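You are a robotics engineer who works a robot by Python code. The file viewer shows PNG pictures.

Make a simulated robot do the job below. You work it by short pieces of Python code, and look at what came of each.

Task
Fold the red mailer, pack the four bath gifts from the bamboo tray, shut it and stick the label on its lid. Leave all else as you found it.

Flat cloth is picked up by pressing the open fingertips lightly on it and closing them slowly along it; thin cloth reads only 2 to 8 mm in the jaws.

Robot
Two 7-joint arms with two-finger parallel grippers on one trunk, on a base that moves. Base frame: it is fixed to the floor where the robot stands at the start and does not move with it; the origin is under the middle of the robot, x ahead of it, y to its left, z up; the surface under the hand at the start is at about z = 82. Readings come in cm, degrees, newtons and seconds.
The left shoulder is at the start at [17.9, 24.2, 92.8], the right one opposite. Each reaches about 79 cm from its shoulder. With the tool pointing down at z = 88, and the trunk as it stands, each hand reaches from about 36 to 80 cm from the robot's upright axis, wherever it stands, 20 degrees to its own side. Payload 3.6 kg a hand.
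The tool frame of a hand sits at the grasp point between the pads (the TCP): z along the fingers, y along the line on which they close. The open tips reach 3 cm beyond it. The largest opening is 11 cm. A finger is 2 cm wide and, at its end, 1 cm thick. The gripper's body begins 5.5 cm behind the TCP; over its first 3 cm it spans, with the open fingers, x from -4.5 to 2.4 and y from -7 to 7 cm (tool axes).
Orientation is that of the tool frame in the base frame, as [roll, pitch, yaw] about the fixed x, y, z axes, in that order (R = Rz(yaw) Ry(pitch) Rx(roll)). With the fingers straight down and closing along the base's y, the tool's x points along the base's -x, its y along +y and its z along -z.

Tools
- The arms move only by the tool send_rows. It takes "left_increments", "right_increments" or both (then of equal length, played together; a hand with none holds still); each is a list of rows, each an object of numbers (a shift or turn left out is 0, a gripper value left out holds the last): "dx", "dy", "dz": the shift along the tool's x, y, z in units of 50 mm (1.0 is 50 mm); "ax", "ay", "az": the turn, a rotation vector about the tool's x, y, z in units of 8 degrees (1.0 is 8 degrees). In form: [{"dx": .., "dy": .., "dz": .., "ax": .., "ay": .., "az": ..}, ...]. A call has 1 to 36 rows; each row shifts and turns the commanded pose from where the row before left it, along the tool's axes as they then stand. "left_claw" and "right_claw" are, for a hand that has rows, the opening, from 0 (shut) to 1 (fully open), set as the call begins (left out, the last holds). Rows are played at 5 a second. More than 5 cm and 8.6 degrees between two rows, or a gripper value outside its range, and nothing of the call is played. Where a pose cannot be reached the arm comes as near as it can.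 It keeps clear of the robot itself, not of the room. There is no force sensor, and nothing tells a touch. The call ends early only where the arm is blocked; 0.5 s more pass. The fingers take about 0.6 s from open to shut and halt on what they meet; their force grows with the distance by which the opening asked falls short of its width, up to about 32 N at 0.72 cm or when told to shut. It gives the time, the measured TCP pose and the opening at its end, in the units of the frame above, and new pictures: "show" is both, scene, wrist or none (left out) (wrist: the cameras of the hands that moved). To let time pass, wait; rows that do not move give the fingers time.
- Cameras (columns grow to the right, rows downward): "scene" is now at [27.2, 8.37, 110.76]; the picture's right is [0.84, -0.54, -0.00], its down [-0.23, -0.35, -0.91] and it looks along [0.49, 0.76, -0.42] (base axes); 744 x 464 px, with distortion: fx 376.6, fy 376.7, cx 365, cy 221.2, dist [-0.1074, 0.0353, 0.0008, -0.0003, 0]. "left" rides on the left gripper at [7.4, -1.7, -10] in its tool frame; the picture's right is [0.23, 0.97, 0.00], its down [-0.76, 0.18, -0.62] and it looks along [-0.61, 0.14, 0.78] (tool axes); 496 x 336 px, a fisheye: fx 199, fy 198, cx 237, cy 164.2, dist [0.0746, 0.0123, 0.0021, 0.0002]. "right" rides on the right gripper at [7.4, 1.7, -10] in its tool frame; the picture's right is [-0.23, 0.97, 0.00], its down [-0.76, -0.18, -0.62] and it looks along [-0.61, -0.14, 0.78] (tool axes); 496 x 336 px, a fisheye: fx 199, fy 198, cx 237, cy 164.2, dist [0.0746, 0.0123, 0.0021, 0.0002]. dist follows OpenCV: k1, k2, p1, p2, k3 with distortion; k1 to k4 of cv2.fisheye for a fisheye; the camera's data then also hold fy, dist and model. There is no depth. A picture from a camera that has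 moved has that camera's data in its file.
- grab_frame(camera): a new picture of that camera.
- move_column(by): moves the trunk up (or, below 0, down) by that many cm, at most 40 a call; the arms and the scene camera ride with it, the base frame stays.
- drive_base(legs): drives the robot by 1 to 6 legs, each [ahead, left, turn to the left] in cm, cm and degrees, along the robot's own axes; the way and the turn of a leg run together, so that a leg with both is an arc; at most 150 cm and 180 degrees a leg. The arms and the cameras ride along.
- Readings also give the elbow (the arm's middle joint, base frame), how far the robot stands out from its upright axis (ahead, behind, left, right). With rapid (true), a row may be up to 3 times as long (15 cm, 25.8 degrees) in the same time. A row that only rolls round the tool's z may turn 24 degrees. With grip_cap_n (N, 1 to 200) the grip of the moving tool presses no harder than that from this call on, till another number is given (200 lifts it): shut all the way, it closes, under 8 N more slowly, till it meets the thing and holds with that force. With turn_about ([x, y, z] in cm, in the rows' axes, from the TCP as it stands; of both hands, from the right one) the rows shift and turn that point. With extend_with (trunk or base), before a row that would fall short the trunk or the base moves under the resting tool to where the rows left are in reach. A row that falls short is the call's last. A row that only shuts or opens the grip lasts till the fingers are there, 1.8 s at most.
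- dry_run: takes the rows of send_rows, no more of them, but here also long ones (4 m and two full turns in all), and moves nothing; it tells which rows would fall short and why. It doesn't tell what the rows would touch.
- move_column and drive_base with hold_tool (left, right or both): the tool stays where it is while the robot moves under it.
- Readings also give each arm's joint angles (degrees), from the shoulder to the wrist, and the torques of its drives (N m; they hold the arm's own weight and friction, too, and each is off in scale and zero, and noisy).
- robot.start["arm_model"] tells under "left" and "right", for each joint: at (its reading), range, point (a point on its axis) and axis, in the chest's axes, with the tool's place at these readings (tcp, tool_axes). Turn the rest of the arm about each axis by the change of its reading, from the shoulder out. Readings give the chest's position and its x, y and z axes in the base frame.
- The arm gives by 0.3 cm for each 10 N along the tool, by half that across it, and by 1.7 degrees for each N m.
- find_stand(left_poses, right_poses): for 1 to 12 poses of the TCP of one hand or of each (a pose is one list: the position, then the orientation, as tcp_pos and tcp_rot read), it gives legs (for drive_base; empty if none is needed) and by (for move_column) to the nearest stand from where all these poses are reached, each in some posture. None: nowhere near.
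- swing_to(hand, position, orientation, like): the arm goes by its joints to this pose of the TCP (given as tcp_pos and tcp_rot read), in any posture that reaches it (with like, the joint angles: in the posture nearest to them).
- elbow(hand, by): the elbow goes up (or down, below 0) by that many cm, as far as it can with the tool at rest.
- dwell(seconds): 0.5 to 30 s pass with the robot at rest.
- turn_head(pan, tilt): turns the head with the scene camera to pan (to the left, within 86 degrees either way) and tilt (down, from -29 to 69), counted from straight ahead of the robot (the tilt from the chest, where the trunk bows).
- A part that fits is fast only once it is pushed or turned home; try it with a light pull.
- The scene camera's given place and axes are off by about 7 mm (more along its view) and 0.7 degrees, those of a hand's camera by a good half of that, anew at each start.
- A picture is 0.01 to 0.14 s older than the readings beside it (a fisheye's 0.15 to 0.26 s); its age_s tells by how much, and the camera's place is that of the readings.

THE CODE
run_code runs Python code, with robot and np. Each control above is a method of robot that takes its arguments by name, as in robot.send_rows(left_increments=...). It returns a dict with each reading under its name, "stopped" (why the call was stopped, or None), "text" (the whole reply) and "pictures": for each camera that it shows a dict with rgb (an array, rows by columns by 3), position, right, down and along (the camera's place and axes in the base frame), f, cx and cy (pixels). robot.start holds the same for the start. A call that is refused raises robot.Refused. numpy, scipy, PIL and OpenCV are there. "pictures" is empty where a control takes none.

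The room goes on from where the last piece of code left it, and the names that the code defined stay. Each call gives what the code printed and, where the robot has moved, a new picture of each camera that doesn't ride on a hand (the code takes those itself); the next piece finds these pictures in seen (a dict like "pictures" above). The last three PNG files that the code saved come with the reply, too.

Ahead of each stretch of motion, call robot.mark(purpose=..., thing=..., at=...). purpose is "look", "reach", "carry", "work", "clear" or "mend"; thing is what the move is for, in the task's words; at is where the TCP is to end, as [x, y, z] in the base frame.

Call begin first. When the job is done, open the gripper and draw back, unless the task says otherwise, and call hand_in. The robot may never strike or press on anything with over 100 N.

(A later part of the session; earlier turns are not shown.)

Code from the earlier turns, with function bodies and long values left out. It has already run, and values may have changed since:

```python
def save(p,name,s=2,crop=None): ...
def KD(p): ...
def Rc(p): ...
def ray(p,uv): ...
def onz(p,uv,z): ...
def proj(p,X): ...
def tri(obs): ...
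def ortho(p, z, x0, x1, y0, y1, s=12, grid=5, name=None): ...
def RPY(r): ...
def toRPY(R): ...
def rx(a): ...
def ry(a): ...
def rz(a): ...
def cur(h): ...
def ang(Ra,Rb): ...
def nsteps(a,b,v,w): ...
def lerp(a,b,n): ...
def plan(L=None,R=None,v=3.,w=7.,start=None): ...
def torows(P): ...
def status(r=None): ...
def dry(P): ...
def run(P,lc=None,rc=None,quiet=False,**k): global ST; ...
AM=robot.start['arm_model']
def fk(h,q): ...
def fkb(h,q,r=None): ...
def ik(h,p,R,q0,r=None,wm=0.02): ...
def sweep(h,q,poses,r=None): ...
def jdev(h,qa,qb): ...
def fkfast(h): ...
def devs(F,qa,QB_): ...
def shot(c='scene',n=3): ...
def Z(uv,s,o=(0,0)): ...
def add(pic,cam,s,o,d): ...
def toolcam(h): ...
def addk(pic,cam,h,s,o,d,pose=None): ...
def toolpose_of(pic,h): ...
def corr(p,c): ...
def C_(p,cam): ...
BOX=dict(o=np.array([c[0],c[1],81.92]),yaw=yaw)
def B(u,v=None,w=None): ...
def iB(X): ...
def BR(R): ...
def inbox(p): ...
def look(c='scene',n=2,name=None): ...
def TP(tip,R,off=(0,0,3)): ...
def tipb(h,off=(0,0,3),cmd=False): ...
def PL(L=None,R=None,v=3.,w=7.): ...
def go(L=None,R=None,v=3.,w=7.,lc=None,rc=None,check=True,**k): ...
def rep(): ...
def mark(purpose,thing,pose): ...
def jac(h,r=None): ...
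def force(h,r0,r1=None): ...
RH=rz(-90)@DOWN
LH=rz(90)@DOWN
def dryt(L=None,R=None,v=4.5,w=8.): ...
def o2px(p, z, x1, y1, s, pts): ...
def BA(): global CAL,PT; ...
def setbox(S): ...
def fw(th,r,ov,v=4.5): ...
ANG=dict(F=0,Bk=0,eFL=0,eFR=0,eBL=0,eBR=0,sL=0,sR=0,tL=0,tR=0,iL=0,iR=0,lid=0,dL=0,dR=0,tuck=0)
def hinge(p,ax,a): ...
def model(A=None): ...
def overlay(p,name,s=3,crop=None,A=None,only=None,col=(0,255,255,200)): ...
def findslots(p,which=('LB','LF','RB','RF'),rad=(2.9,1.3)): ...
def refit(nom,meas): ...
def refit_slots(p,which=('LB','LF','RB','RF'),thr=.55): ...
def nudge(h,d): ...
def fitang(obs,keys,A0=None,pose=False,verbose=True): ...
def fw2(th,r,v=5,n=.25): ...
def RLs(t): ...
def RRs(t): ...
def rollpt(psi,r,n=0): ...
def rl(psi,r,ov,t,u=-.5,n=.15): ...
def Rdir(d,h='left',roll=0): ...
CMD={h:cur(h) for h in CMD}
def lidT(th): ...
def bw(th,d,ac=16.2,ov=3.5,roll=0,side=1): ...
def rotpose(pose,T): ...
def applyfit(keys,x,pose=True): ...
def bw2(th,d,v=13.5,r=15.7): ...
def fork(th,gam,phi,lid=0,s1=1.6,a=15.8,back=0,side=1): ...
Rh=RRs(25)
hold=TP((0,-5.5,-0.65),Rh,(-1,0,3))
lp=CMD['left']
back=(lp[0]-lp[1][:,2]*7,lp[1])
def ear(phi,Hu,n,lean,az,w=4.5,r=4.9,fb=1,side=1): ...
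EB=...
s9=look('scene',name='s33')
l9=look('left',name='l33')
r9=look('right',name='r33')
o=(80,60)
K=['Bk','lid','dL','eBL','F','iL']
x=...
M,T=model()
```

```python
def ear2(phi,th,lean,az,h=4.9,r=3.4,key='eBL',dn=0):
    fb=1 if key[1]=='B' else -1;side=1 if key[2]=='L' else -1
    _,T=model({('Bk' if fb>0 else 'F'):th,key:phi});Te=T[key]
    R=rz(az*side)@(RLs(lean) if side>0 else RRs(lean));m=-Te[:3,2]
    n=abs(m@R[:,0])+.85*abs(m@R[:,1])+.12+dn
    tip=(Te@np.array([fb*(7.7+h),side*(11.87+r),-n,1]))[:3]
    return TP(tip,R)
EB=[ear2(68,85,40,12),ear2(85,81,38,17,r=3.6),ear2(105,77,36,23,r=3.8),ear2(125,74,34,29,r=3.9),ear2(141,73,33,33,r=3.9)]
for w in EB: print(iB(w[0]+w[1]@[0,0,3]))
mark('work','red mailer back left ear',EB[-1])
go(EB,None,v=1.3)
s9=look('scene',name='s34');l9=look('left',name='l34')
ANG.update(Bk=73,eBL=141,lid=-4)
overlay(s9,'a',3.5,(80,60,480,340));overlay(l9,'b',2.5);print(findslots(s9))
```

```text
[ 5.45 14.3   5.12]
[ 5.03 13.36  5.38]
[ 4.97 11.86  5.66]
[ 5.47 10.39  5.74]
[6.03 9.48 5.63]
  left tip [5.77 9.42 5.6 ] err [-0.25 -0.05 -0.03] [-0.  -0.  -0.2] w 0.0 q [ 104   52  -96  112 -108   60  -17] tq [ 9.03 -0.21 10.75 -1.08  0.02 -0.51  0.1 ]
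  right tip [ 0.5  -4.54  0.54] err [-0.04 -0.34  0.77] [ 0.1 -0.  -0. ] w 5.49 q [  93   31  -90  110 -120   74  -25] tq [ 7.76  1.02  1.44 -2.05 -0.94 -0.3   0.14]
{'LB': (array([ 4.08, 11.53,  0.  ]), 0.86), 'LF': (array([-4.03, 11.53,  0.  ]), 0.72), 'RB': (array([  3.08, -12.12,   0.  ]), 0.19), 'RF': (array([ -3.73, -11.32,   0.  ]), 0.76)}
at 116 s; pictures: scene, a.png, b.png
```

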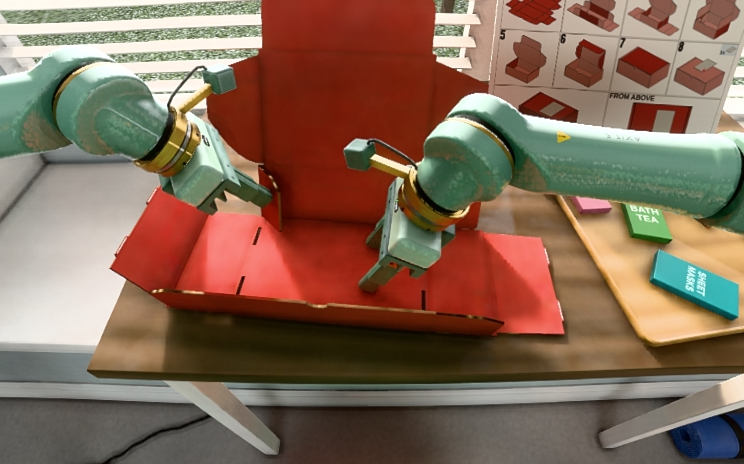

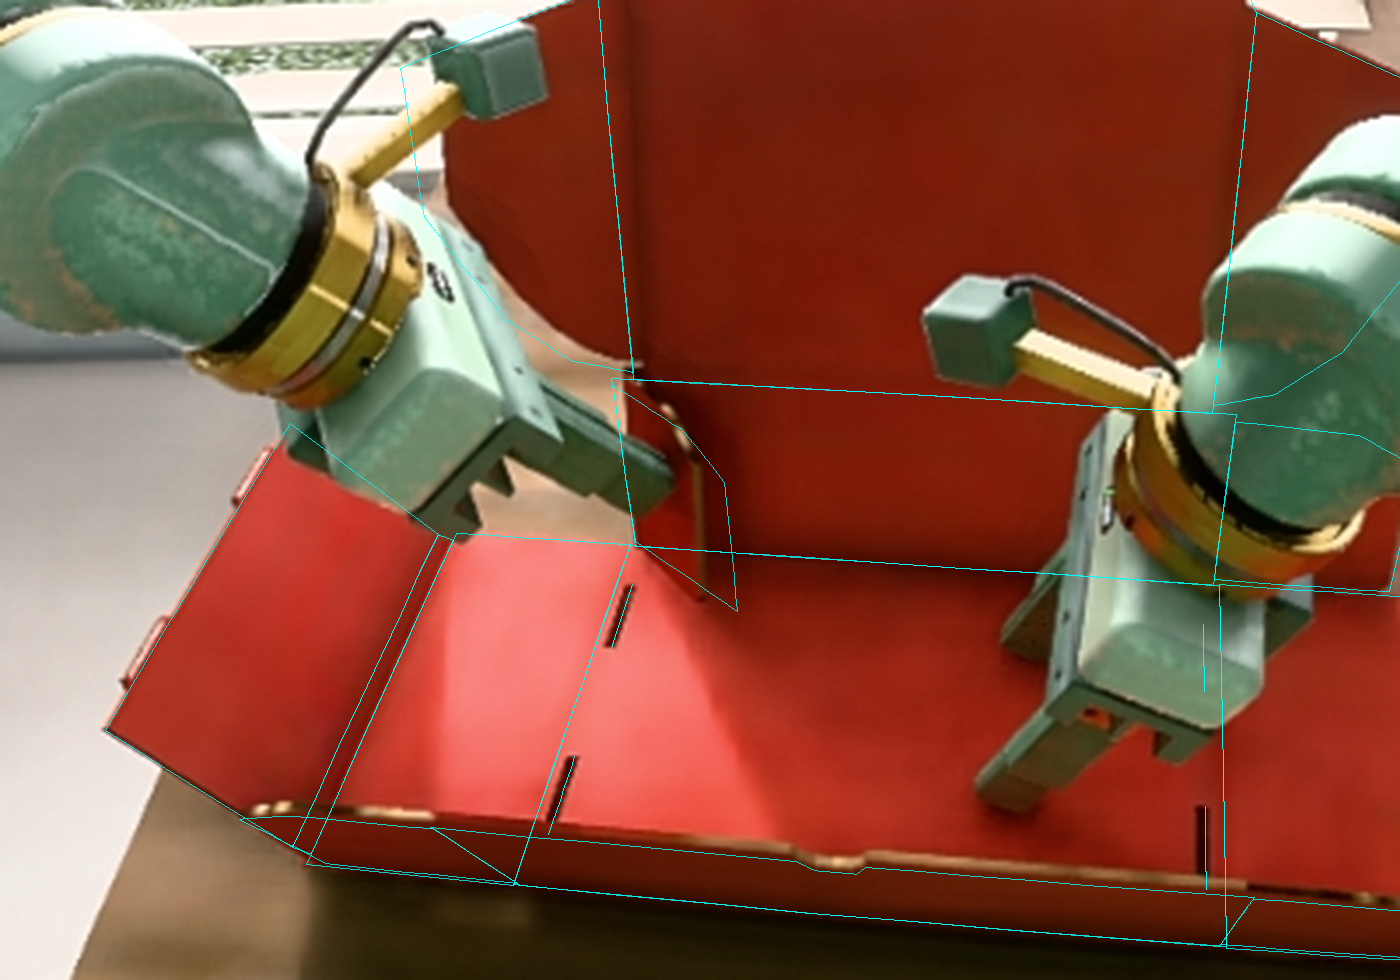

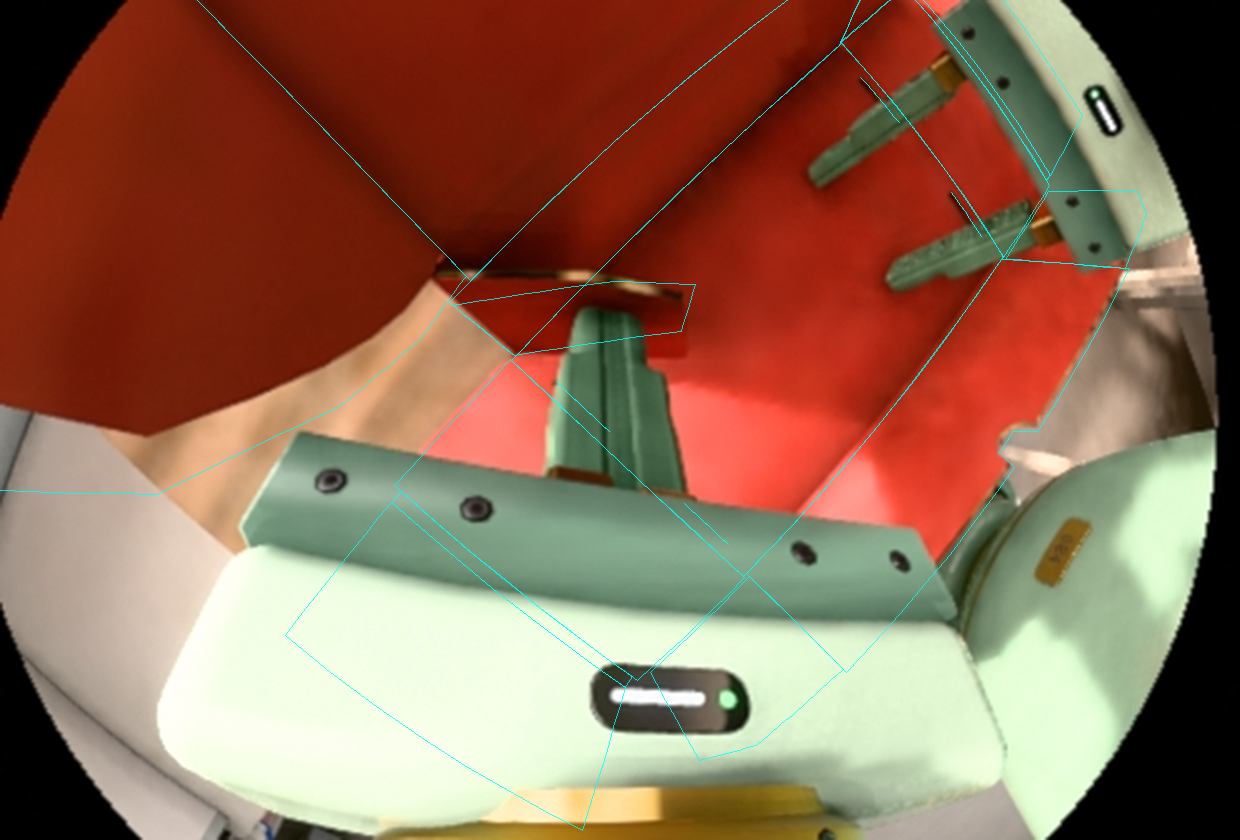

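```python
K=['Bk','eBL']
x=fitang([(s9,'eBL',(13.6,18.92),Z((697,458),3.5,o)),(s9,'eBL',(8.0,18.8),Z((705,598),3.5,o)),(s9,'eBL',(15,11.87),Z((628,382),3.5,o)),(l9,'eBL',(13.6,18.92),Z((682,296),2.5)),(l9,'eBL',(8.0,18.8),Z((686,356),2.5)),(l9,'eBL',(15,11.87),Z((440,270),2.5))],K)
applyfit(K,x,False);M,T=model();print((np.linalg.inv(T['eBL'])@np.r_[tipb('left'),1])[:3])
```

```text
{'Bk': np.float64(64.4), 'eBL': np.float64(130.6)} [] res [1.04 1.13 1.95 2.42 2.73 5.26]
[11.92 16.62 -0.85]
at 116 s; pictures: none, as the robot has not moved
```

```python
w=nudge('left',(.15,-.8,-.1))
mark('work','red mailer back left ear',w)
go([w],None,v=.8)
l9=look('left',name='l35');ANG.update(eBL=141);overlay(l9,'c',2.5)
ST=robot.dwell(seconds=1.5)
W=[TP((4.2,10.6,5.6),rz(28)@RLs(33)),TP((2.5,14,6.5),rz(18)@RLs(30)),TP((-2,15.5,9.6),rz(8)@RLs(27)),TP((-8,16.5,9.8),RLs(25)),TP((-11.6,17,8),RLs(25)),TP((-11.6,17.2,4),RLs(25))]
mark('reach','red mailer front left ear',W[-1])
go(W,None,v=[1.8,2.4,3,3.2,3,2.5])
s9=look('scene',name='s36');l9=look('left',name='l36');r9=look('right',name='r36')
ANG.update(Bk=75,eBL=80)
overlay(s9,'a',3.5,(80,60,480,340));overlay(l9,'b',2.5)
```

```text
left tip [6.16 8.71 5.74] err [-0.01  0.04  0.21] [-0.   0.1 -0.3] w 0.0 q [ 104   50  -96  112 -108   60  -16] tq [ 9.08 -0.23 11.06 -0.99  0.02 -0.57  0.08]
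  right tip [ 0.5  -4.54  0.54] err [-0.03 -0.33  0.77] [ 0.1 -0.   0.1] w 5.49 q [  93   31  -90  110 -120   74  -25] tq [ 7.71  0.83  1.46 -2.14 -0.93 -0.33  0.11]
  left tip [-11.63  17.29   4.03] err [-0.02  0.1   0.02] [-0.2  0.  -0.3] w 0.0 q [ 107   76 -101  134 -100   76  -63] tq [ 6.15 -0.58  8.81 -0.42  0.21 -0.16  0.17]
  right tip [ 0.54 -4.52  0.54] err [ 0.   -0.32  0.77] [ 0.1 -0.   0.1] w 5.47 q [  93   31  -90  110 -120   74  -25] tq [ 7.01  0.54  1.34 -2.09 -0.77 -0.18  0.08]
at 122 s; pictures: scene, c.png, a.png, b.png
```

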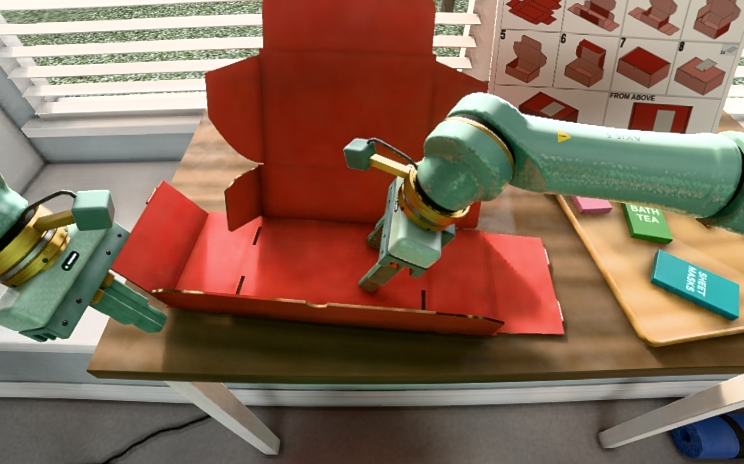

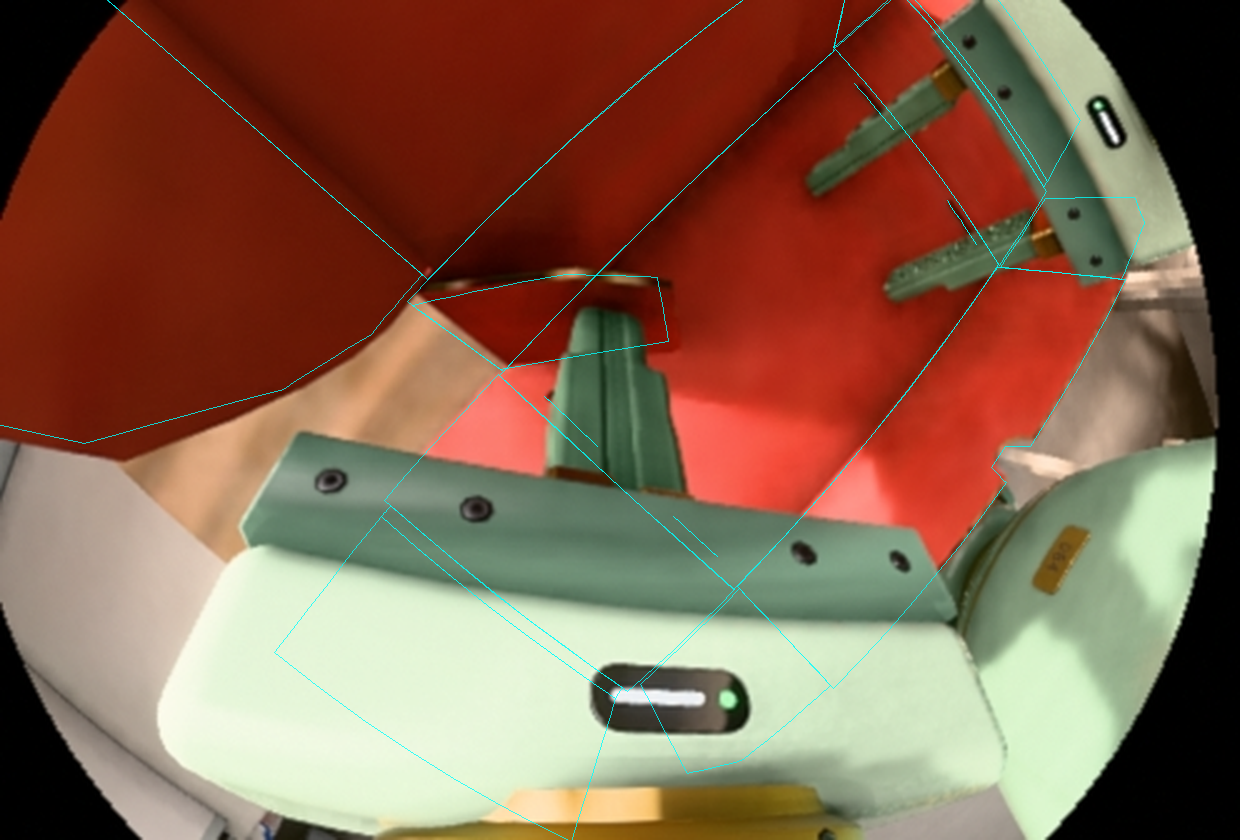

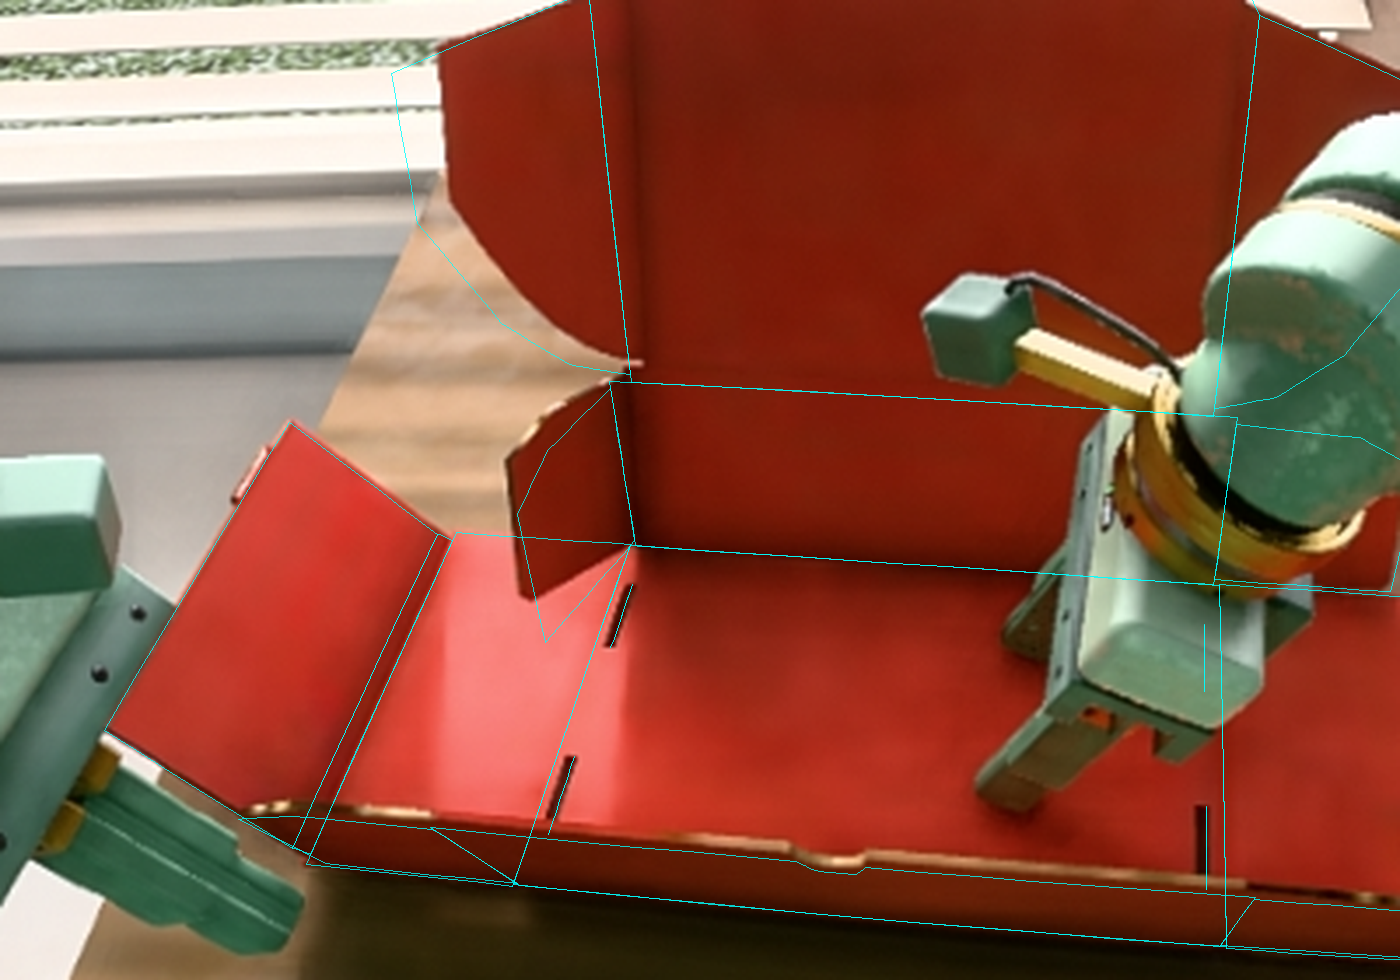

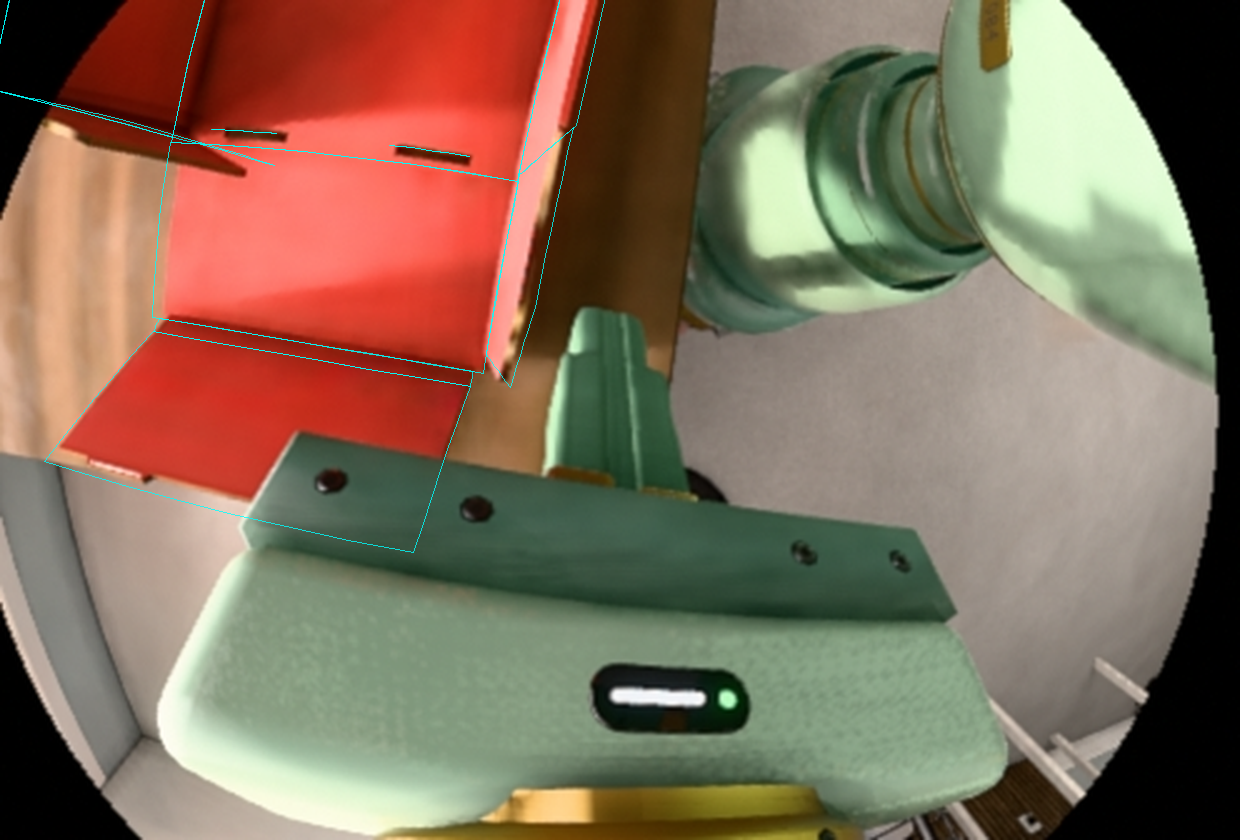

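```python
K=['Bk','eBL','lid','dL','F']
x=fitang([(s9,'eBL',(13.6,18.92),Z((506,460),3.5,o)),(s9,'eBL',(8.0,18.8),Z((525,599),3.5,o)),(s9,'Bk',(15.3,11.87),Z((628,370),3.5,o)),(s9,'dL',(27,17.7),Z((438,46),3.5,o)),(s9,'dL',(21.9,17.7),Z((450,200),3.5,o)),(l9,'eBL',(8.0,18.8),Z((246,174),2.5)),(s9,'lid',(30.3,10.5),(262,28)),(s9,'lid',(30.3,-10.5),(434,33)),(s9,'eFR',(-13.6,-18.92),(503,322)),(s9,'eFL',(-13.6,18.92),Z((250,812),3.5,o)),(l9,'eFL',(-13.6,18.92),Z((503,380),2.5)),(l9,'F',(-15.2,11.87),Z((563,125),2.5))],K)
applyfit(K,x,False);overlay(s9,'a',2);print(model()[0]['eBL'])
```

```text
{'Bk': np.float64(64.3), 'eBL': np.float64(74.6), 'lid': np.float64(-1.8), 'dL': np.float64(37.9), 'F': np.float64(78.5)} [] res [ 1.28  2.1   1.93  2.08  1.7   3.67 19.2  20.19  2.08  2.69  2.47  1.34]
[[ 7.81 11.87  0.23]
 [ 1.68 13.74  3.17]
 [ 4.13 13.74  8.26]
 [ 6.75 13.1   8.33]
 [10.86 11.87  6.58]]
at 122 s; pictures: a.png
```

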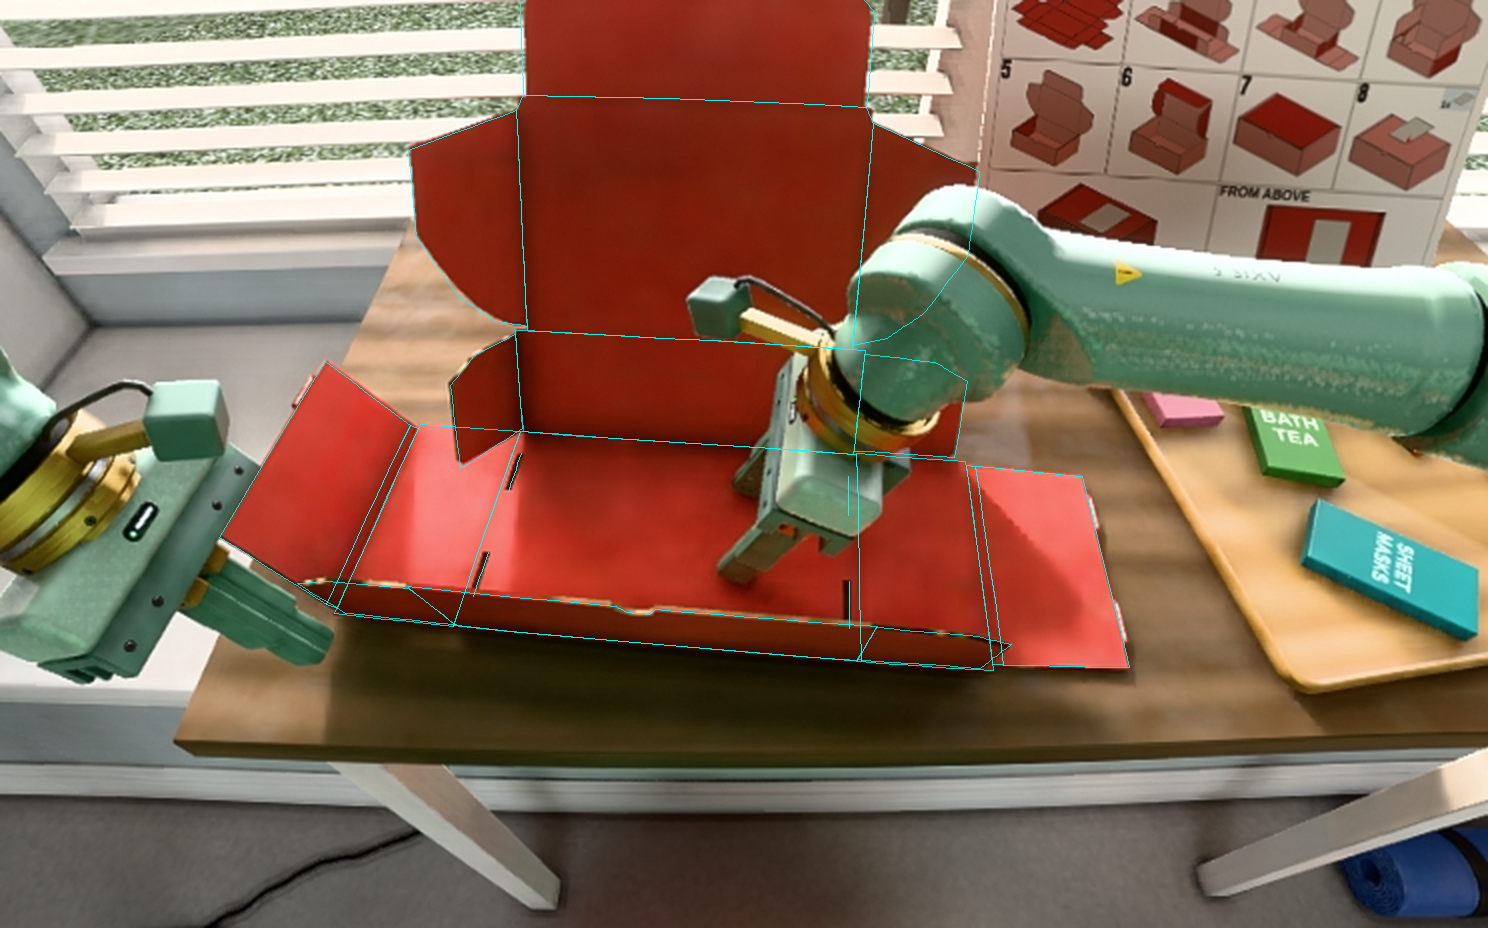

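```python
print(BOX,ANG)
print(tipb('left'),tipb('right'))
print(ST['text'] if 'text' in ST else ST)
```

```text
{'o': array([59.53, 65.68, 82.2 ]), 'yaw': np.float64(-10.901923366487441)} {'F': 78.513870281665, 'Bk': 64.33719083956561, 'eFL': 0, 'eFR': 0, 'eBL': 74.60148488974772, 'eBR': 0, 'sL': 0, 'sR': 0, 'tL': 30, 'tR': 0, 'iL': 29.534208148789784, 'iR': 0, 'lid': -1.7767884254841442, 'dL': 37.91924376206011, 'dR': 0, 'tuck': 0}
[-11.63  17.29   4.03] [ 0.54 -4.52  0.54]
time_s: 121.5
left_tcp_pos: [51.63, 86.11, 88.94]
left_tcp_rot: [180.0, -25.2, -101.2]
left_gripper_width: 0.0
left_joint angles: [107.1, 76.5, -100.9, 134.2, -99.5, 75.9, -62.9]
left_joint torques: [6.15, -0.58, 8.81, -0.42, 0.21, -0.16, 0.17]
left_elbow: [38.35, 118.62, 109.46]
right_tcp_pos: [58.9, 59.91, 85.46]
right_tcp_rot: [180.0, -25.1, 76.1]
right_gripper_width: 5.47
right_joint angles: [92.8, 31.0, -89.6, 109.7, -119.8, 74.5, -24.7]
right_joint torques: [7.01, 0.54, 1.34, -2.09, -0.77, -0.18, 0.08]
right_elbow: [45.51, 25.44, 104.01]
left joints allow a turn about the tool's z of: [110.0, -230.0]
trunk travel left (down, up): [-21.1, 55.2]
robot x, y, heading: [11.8, 67.26, -6.1]
stands out: [53.1, 28.9, 60.4, 43.5]
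chest position: [20.29, 66.35, 109.75]
chest axes: [[0.9655, -0.107, -0.2372], [0.1102, 0.9939, 0.0002], [0.2357, -0.0264, 0.9715]]
head pan, tilt: [0.0, 50.0]
at 122 s; pictures: none, as the robot has not moved
```

```python
ps=look('scene');pl=look('left');pr=look('right')
overlay(ps,'s.png',2);save(pl,'l.png',2);save(pr,'r.png',2)
```

```text
at 122 s; pictures: s.png.png, l.png.png, r.png.png
```

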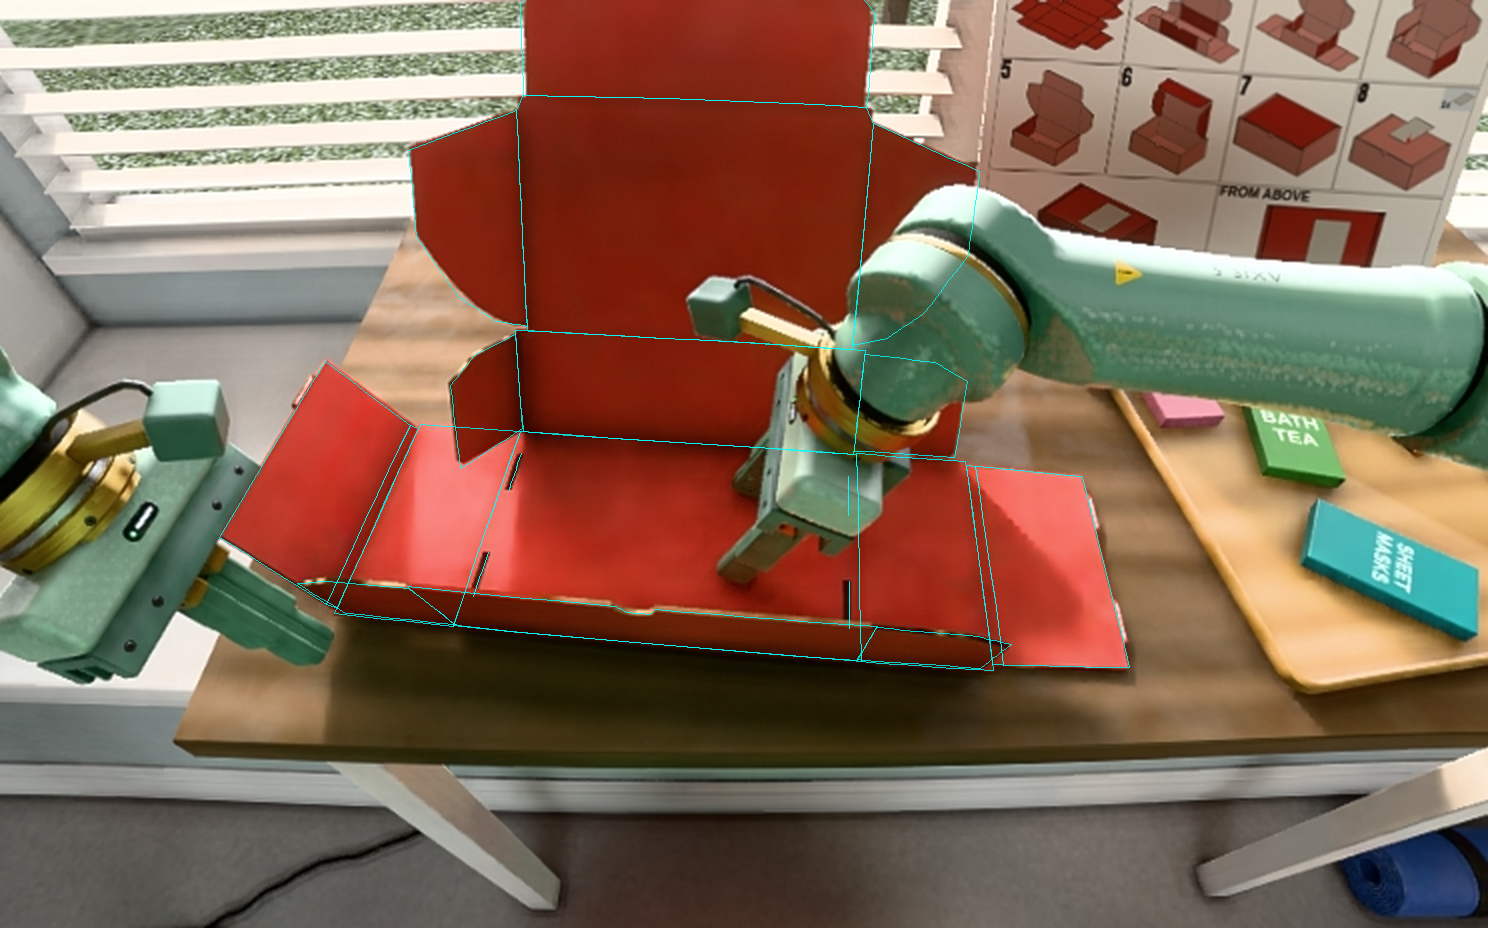

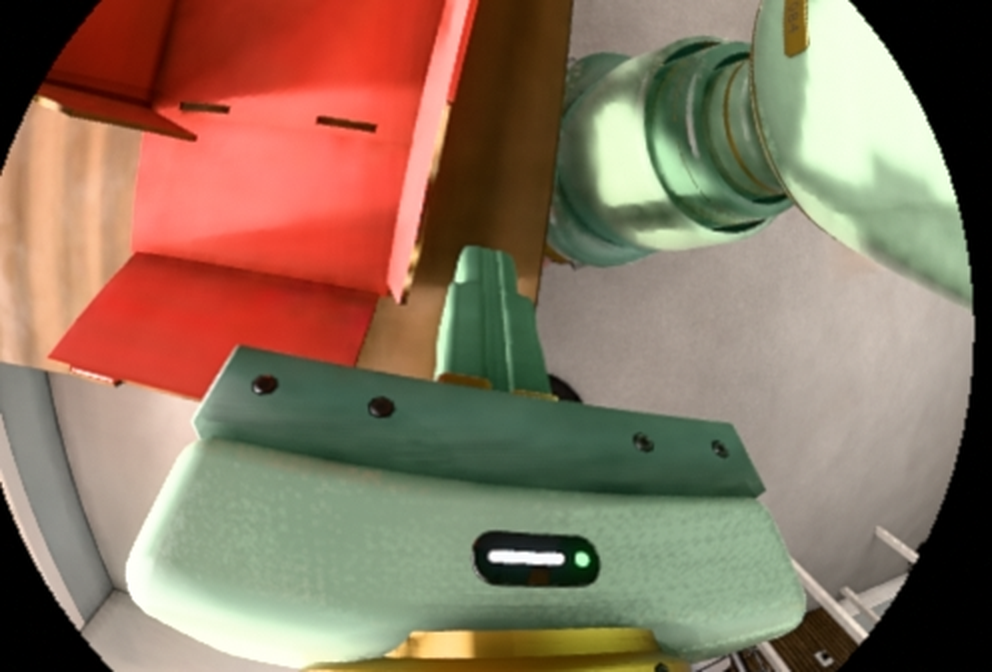

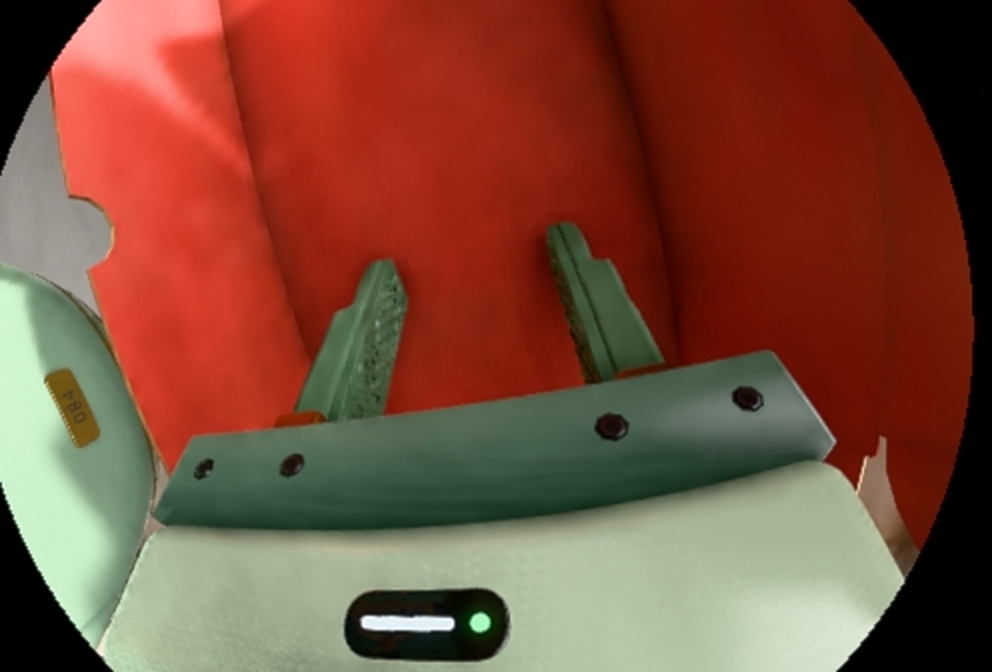

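```python
import linecache
from scipy.spatial import cKDTree
def boxpts(x,y,z,d=.5):
    g=[np.linspace(a,b,max(2,int(abs(b-a)/d)+1)) for a,b in (x,y,z)];P=np.stack(np.meshgrid(*g,indexing='ij'),-1);m=np.zeros(P.shape[:3],bool)
    m[[0,-1]]=1;m[:,[0,-1]]=1;m[:,:,[0,-1]]=1;return P[m]
def handpts(h,w):
    s=-1 if h=='left' else 1;D={}
    for sg,n in ((1,'f+'),(-1,'f-')):
        a=boxpts((-1,1),(0,1),(.3,3),.25);a[:,1]*=.85+(3-a[:,2])*.03
        b=boxpts((-1,1),(0,1),(-5.5,.3),.25);b[:,1]*=1.3+(.3-b[:,2])*.055
        P=np.r_[a,b];P[:,1]=sg*(P[:,1]+w/2);D[n]=P
    D['body']=np.r_[boxpts((-2.4,2.4),(-6.5,6.5),(-10,-5.5)),boxpts((-4.5,-2.4),(-2.2,2.2),(-10,-5.5))]
    t=np.linspace(0,2*np.pi,40);D['wrist']=np.array([(4*np.cos(a),4*np.sin(a),z) for a in t for z in np.arange(-24,-10,.7)])
    D['cam']=np.r_[boxpts((5.8,9.8),(s*1.7-1.9,s*1.7+1.9),(-13.3,-9)),boxpts((3,6),(s*1.2-.7,s*1.2+.7),(-14,-11))]
    return D
def handbox(h,pose,w):
    return {k:iB(P@pose[1].T+pose[0]) for k,P in handpts(h,w).items()}
def pandist(P,poly,T):
    Ti=np.linalg.inv(T);q=P@Ti[:3,:3].T+Ti[:3,3];pl=(poly@Ti[:3,:3].T+Ti[:3,3])[:,:2]
    from matplotlib.path import Path
    return q,pl
def pdist(P,poly,T):
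    Ti=np.linalg.inv(T);q=P@Ti[:3,:3].T+Ti[:3,3];pl=(poly@Ti[:3,:3].T+Ti[:3,3])[:,:2]
    d=np.full(len(q),1e9);ins=np.zeros(len(q),bool)
    for a,b in zip(pl,np.roll(pl,-1,0)):
        e=b-a;t=np.clip((q[:,:2]-a)@e/(e@e),0,1);d=np.minimum(d,np.linalg.norm(q[:,:2]-a-t[:,None]*e,axis=1))
        ins^=((a[1]>q[:,1])!=(b[1]>q[:,1]))&(q[:,0]<(e[0])*(q[:,1]-a[1])/(e[1]+1e-12)+a[0])
    d[ins]=0;return np.hypot(d,q[:,2]+.0).min()-.125
def clear(h,pose,w,A=None,other=None,thr=1.2):
    H=handbox(h,pose,w);M,T=model(A);out=[]
    for k,P in H.items():
        for n in M:
            if n.startswith('slot'): continue
            d=pdist(P,M[n],T[n])
            if d<thr: out.append(f'{k}-{n}:{d:.2f}')
        if P[:,2].min()+.25<thr: out.append(f'{k}-table:{P[:,2].min()+.25:.2f}')
    o='right' if h=='left' else 'left';op,ow=other or (CMD[o],ST[o+'_gripper_width'])
    d=cKDTree(np.concatenate(list(handbox(o,op,ow).values()))).query(np.concatenate(list(H.values())))[0].min()
    return f'hands {d:.1f} '+' '.join(out)
def ear3(phi,th,az,lam=14,h=2.6,r=5.3,key='eFL',dn=0,out=0):
    fb=1 if key[1]=='B' else -1;side=1 if key[2]=='L' else -1
    _,T=model({('Bk' if fb>0 else 'F'):th,key:phi});Te=T[key];m=-Te[:3,2];eh=fb*Te[:3,0]
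    d=np.cos(np.radians(lam))*eh+np.sin(np.radians(lam))*m;d=rx(-out*side)@d;z=-d
    x0=rz(az*side)@(LH if side>0 else RH)[:,0];x=x0-z*(x0@z);x/=np.linalg.norm(x);R=np.stack([x,np.cross(z,x),z],1)
    n=abs(m@R[:,0])+.85*abs(m@R[:,1])+.12+dn
    return TP((Te@np.array([fb*(7.7+h),side*(11.87+r),-n,1]))[:3],R)
S=[(0,78,-8,14,.7,12),(0,78.5,-12,14,0,8),(15,80,-22,14,0,4),(32,81,-34,14,0,0),(50,81,-47,14,0,0),(70,81,-60,14,0,0),(90,81,-72,14,0,0),(108,81,-80,14,0,2),(124,81,-86,14,0,5),(138,81,-90,14,0,8)]
EF=[ear3(p,t,a,l,dn=dn,out=o) for p,t,a,l,dn,o in S]
for s,w in zip(S,EF): print(s[0],iB(w[0]+w[1]@[0,0,3]),clear('left',w,0,{'F':s[1],'eFL':s[0]}))
print(dryt(EF,None))
```

```text
0 [-10.    17.17   2.17] hands 17.6 f--eFL:0.69
0 [-9.33 17.17  2.32] hands 16.6 f+-eFL:0.80 f--eFL:-0.00
15 [-7.79 17.26  2.62] hands 16.1 f+-eFL:0.81 f--eFL:-0.01
32 [-6.13 16.87  2.88] hands 14.4 f+-eFL:0.82 f--eFL:-0.01
50 [-4.75 16.06  3.1 ] hands 13.2 f+-eFL:0.82 f--eFL:-0.00
70 [-3.57 14.74  3.29] hands 11.7 f+-eFL:0.80 f--eFL:-0.00
90 [-2.87 13.09  3.4 ] hands 10.1 f+-eFL:0.77 f--eFL:-0.00
108 [-2.73 11.47  3.42] hands 8.4 f+-eFL:0.71 f--eFL:-0.00
124 [-3.02 10.02  3.37] hands 7.0 f+-eFL:0.62 f--eFL:-0.00
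138 [-3.61  8.84  3.28] hands 5.9 f+-eFL:0.51 f--eFL:-0.00
(20, 'left hand would fall short: row 4, 5 (row 4: joint 4 at its end (1 is at the shoulder); short by 0.4 cm and 6.0 degrees; another posture of the arm reaches the last pose; with extend_with the robot looks for a place from which the rows are in reach)')
at 122 s; pictures: scene
```

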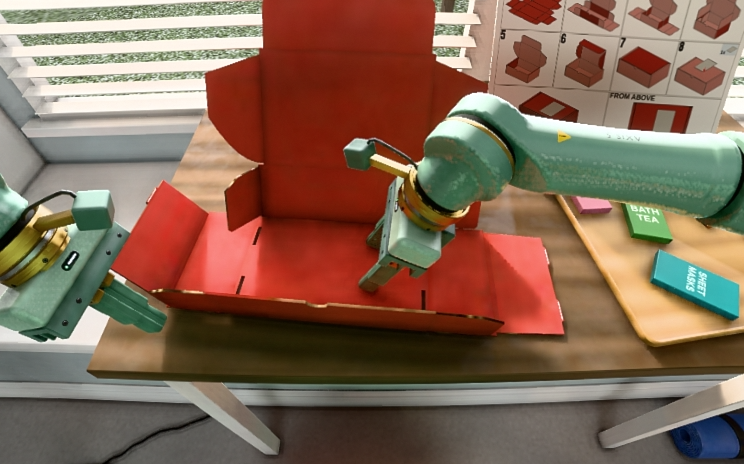

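```python
print(AM['left']['range'])
S=[(0,84,0,9,.8,28),(0,84,0,9,0,28),(15,84,-4,8,0,26),(32,84,-12,7,0,22),(50,83,-24,7,0,16),(70,82,-40,9,0,9),(90,81,-58,12,0,3),(108,81,-72,14,0,2),(124,81,-84,14,0,5),(138,81,-90,14,0,8)]
EF=[ear3(p,t,a,l,h=2.8,r=5.3,dn=dn,out=o) for p,t,a,l,dn,o in S]
q=np.array(ST['left_joint angles'])
for s,w in zip(S,EF):
    q,e=ik('left',w[0],w[1],q)
    print(s[0],iB(w[0]+w[1]@[0,0,3]),(-w[1][:,2])@rz(BOX['yaw']),clear('left',w,0,{'F':s[1],'eFL':s[0]}),q.round(),round(e,2))
print(dryt(EF,None))
```

```text
[[-66.0, 170.0], [-23.0, 147.0], [-147.0, 147.0], [2.0, 144.0], [-164.0, 164.0], [-164.0, 164.0], [-172.0, 172.0]]
0 [-9.82 17.17  2.59] [-0.26  0.45  0.85] hands 18.5 f--eFL:0.79 [  65.   82.  -63.  141. -115.   65.  -60.] 0.0
0 [-9.03 17.17  2.68] [-0.26  0.45  0.85] hands 18.1 f+-eFL:0.83 f--eFL:-0.01 [  67.   81.  -65.  139. -115.   65.  -61.] 0.0
15 [-7.61 17.25  2.82] [-0.24  0.46  0.86] hands 17.4 f+-eFL:0.81 f--eFL:-0.01 [  72.   78.  -69.  135. -112.   67.  -67.] 0.0
32 [-6.16 16.97  2.98] [-0.21  0.43  0.88] hands 16.2 f+-eFL:0.77 f--eFL:-0.01 [  81.   74.  -75.  132. -113.   72.  -75.] 0.0
50 [-4.8  16.22  3.18] [-0.2   0.36  0.91] hands 14.8 f+-eFL:0.73 f--eFL:-0.00 [  89.   69.  -82.  130. -117.   77.  -82.] 0.0
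70 [-3.6 14.9  3.4] [-0.19  0.3   0.94] hands 12.4 f+-eFL:0.70 f--eFL:-0.00 [  96.   63.  -88.  129. -120.   80.  -93.] 0.0
90 [-2.9  13.21  3.59] [-0.15  0.26  0.95] hands 10.0 f+-eFL:0.68 f--eFL:-0.00 [ 102.   57.  -93.  126. -119.   82. -107.] 0.0
108 [-2.75 11.52  3.62] [-0.08  0.26  0.96] hands 8.5 f+-eFL:0.65 f--eFL:-0.00 [ 104.   52.  -95.  122. -113.   83. -122.] 0.0
124 [-3.05 10.03  3.57] [-0.02  0.29  0.96] hands 7.0 f+-eFL:0.60 f--eFL:-0.00 [ 105.   50.  -97.  119. -109.   82. -134.] 0.0
138 [-3.64  8.84  3.48] [0.03 0.3  0.95] hands 5.9 f+-eFL:0.51 f--eFL:-0.01 [ 105.   48.  -97.  118. -106.   82. -140.] 0.0
(18, 'every row is in reach')
at 122 s; pictures: scene
```

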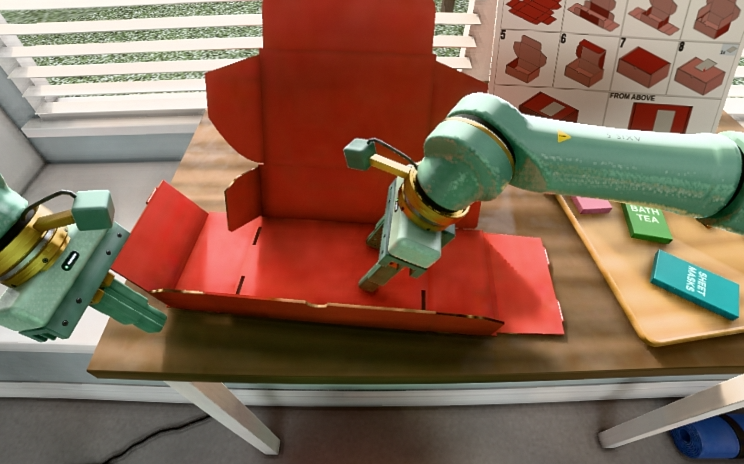

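```python
mark('work','red mailer front left ear',EF[-1])
go(EF[:6],None,v=1.6)
s9=look('scene',name='s40');l9=look('left',name='l40');r9=look('right',name='r40')
ANG.update(F=82,eFL=70)
overlay(s9,'a',3.5,(80,60,480,360));overlay(l9,'b',2.5);overlay(r9,'c',2);print(findslots(s9))
```

```text
left tip [-3.73 14.89  3.5 ] err [-0.1  -0.02  0.11] [ 0.2  0.5 -0.4] w 0.0 q [ 114   62 -107  129 -113   71  -89] tq [ 8.   -1.66 10.31 -1.2   0.04 -0.37  0.09]
  right tip [ 0.57 -4.42  0.53] err [ 0.02 -0.22  0.76] [ 0.1 -0.  -0. ] w 5.47 q [  93   31  -89  110 -120   75  -24] tq [ 7.59  1.13  1.13 -1.6  -0.69 -0.06  0.03]
{'LB': (array([ 4.18, 11.53,  0.  ]), 0.76), 'LF': (array([-3.88, 11.57,  0.  ]), 0.47), 'RB': (array([  3.08, -11.42,   0.  ]), 0.33), 'RF': (array([ -3.98, -11.27,   0.  ]), 0.58)}
at 124 s; pictures: scene, a.png, b.png, c.png
```

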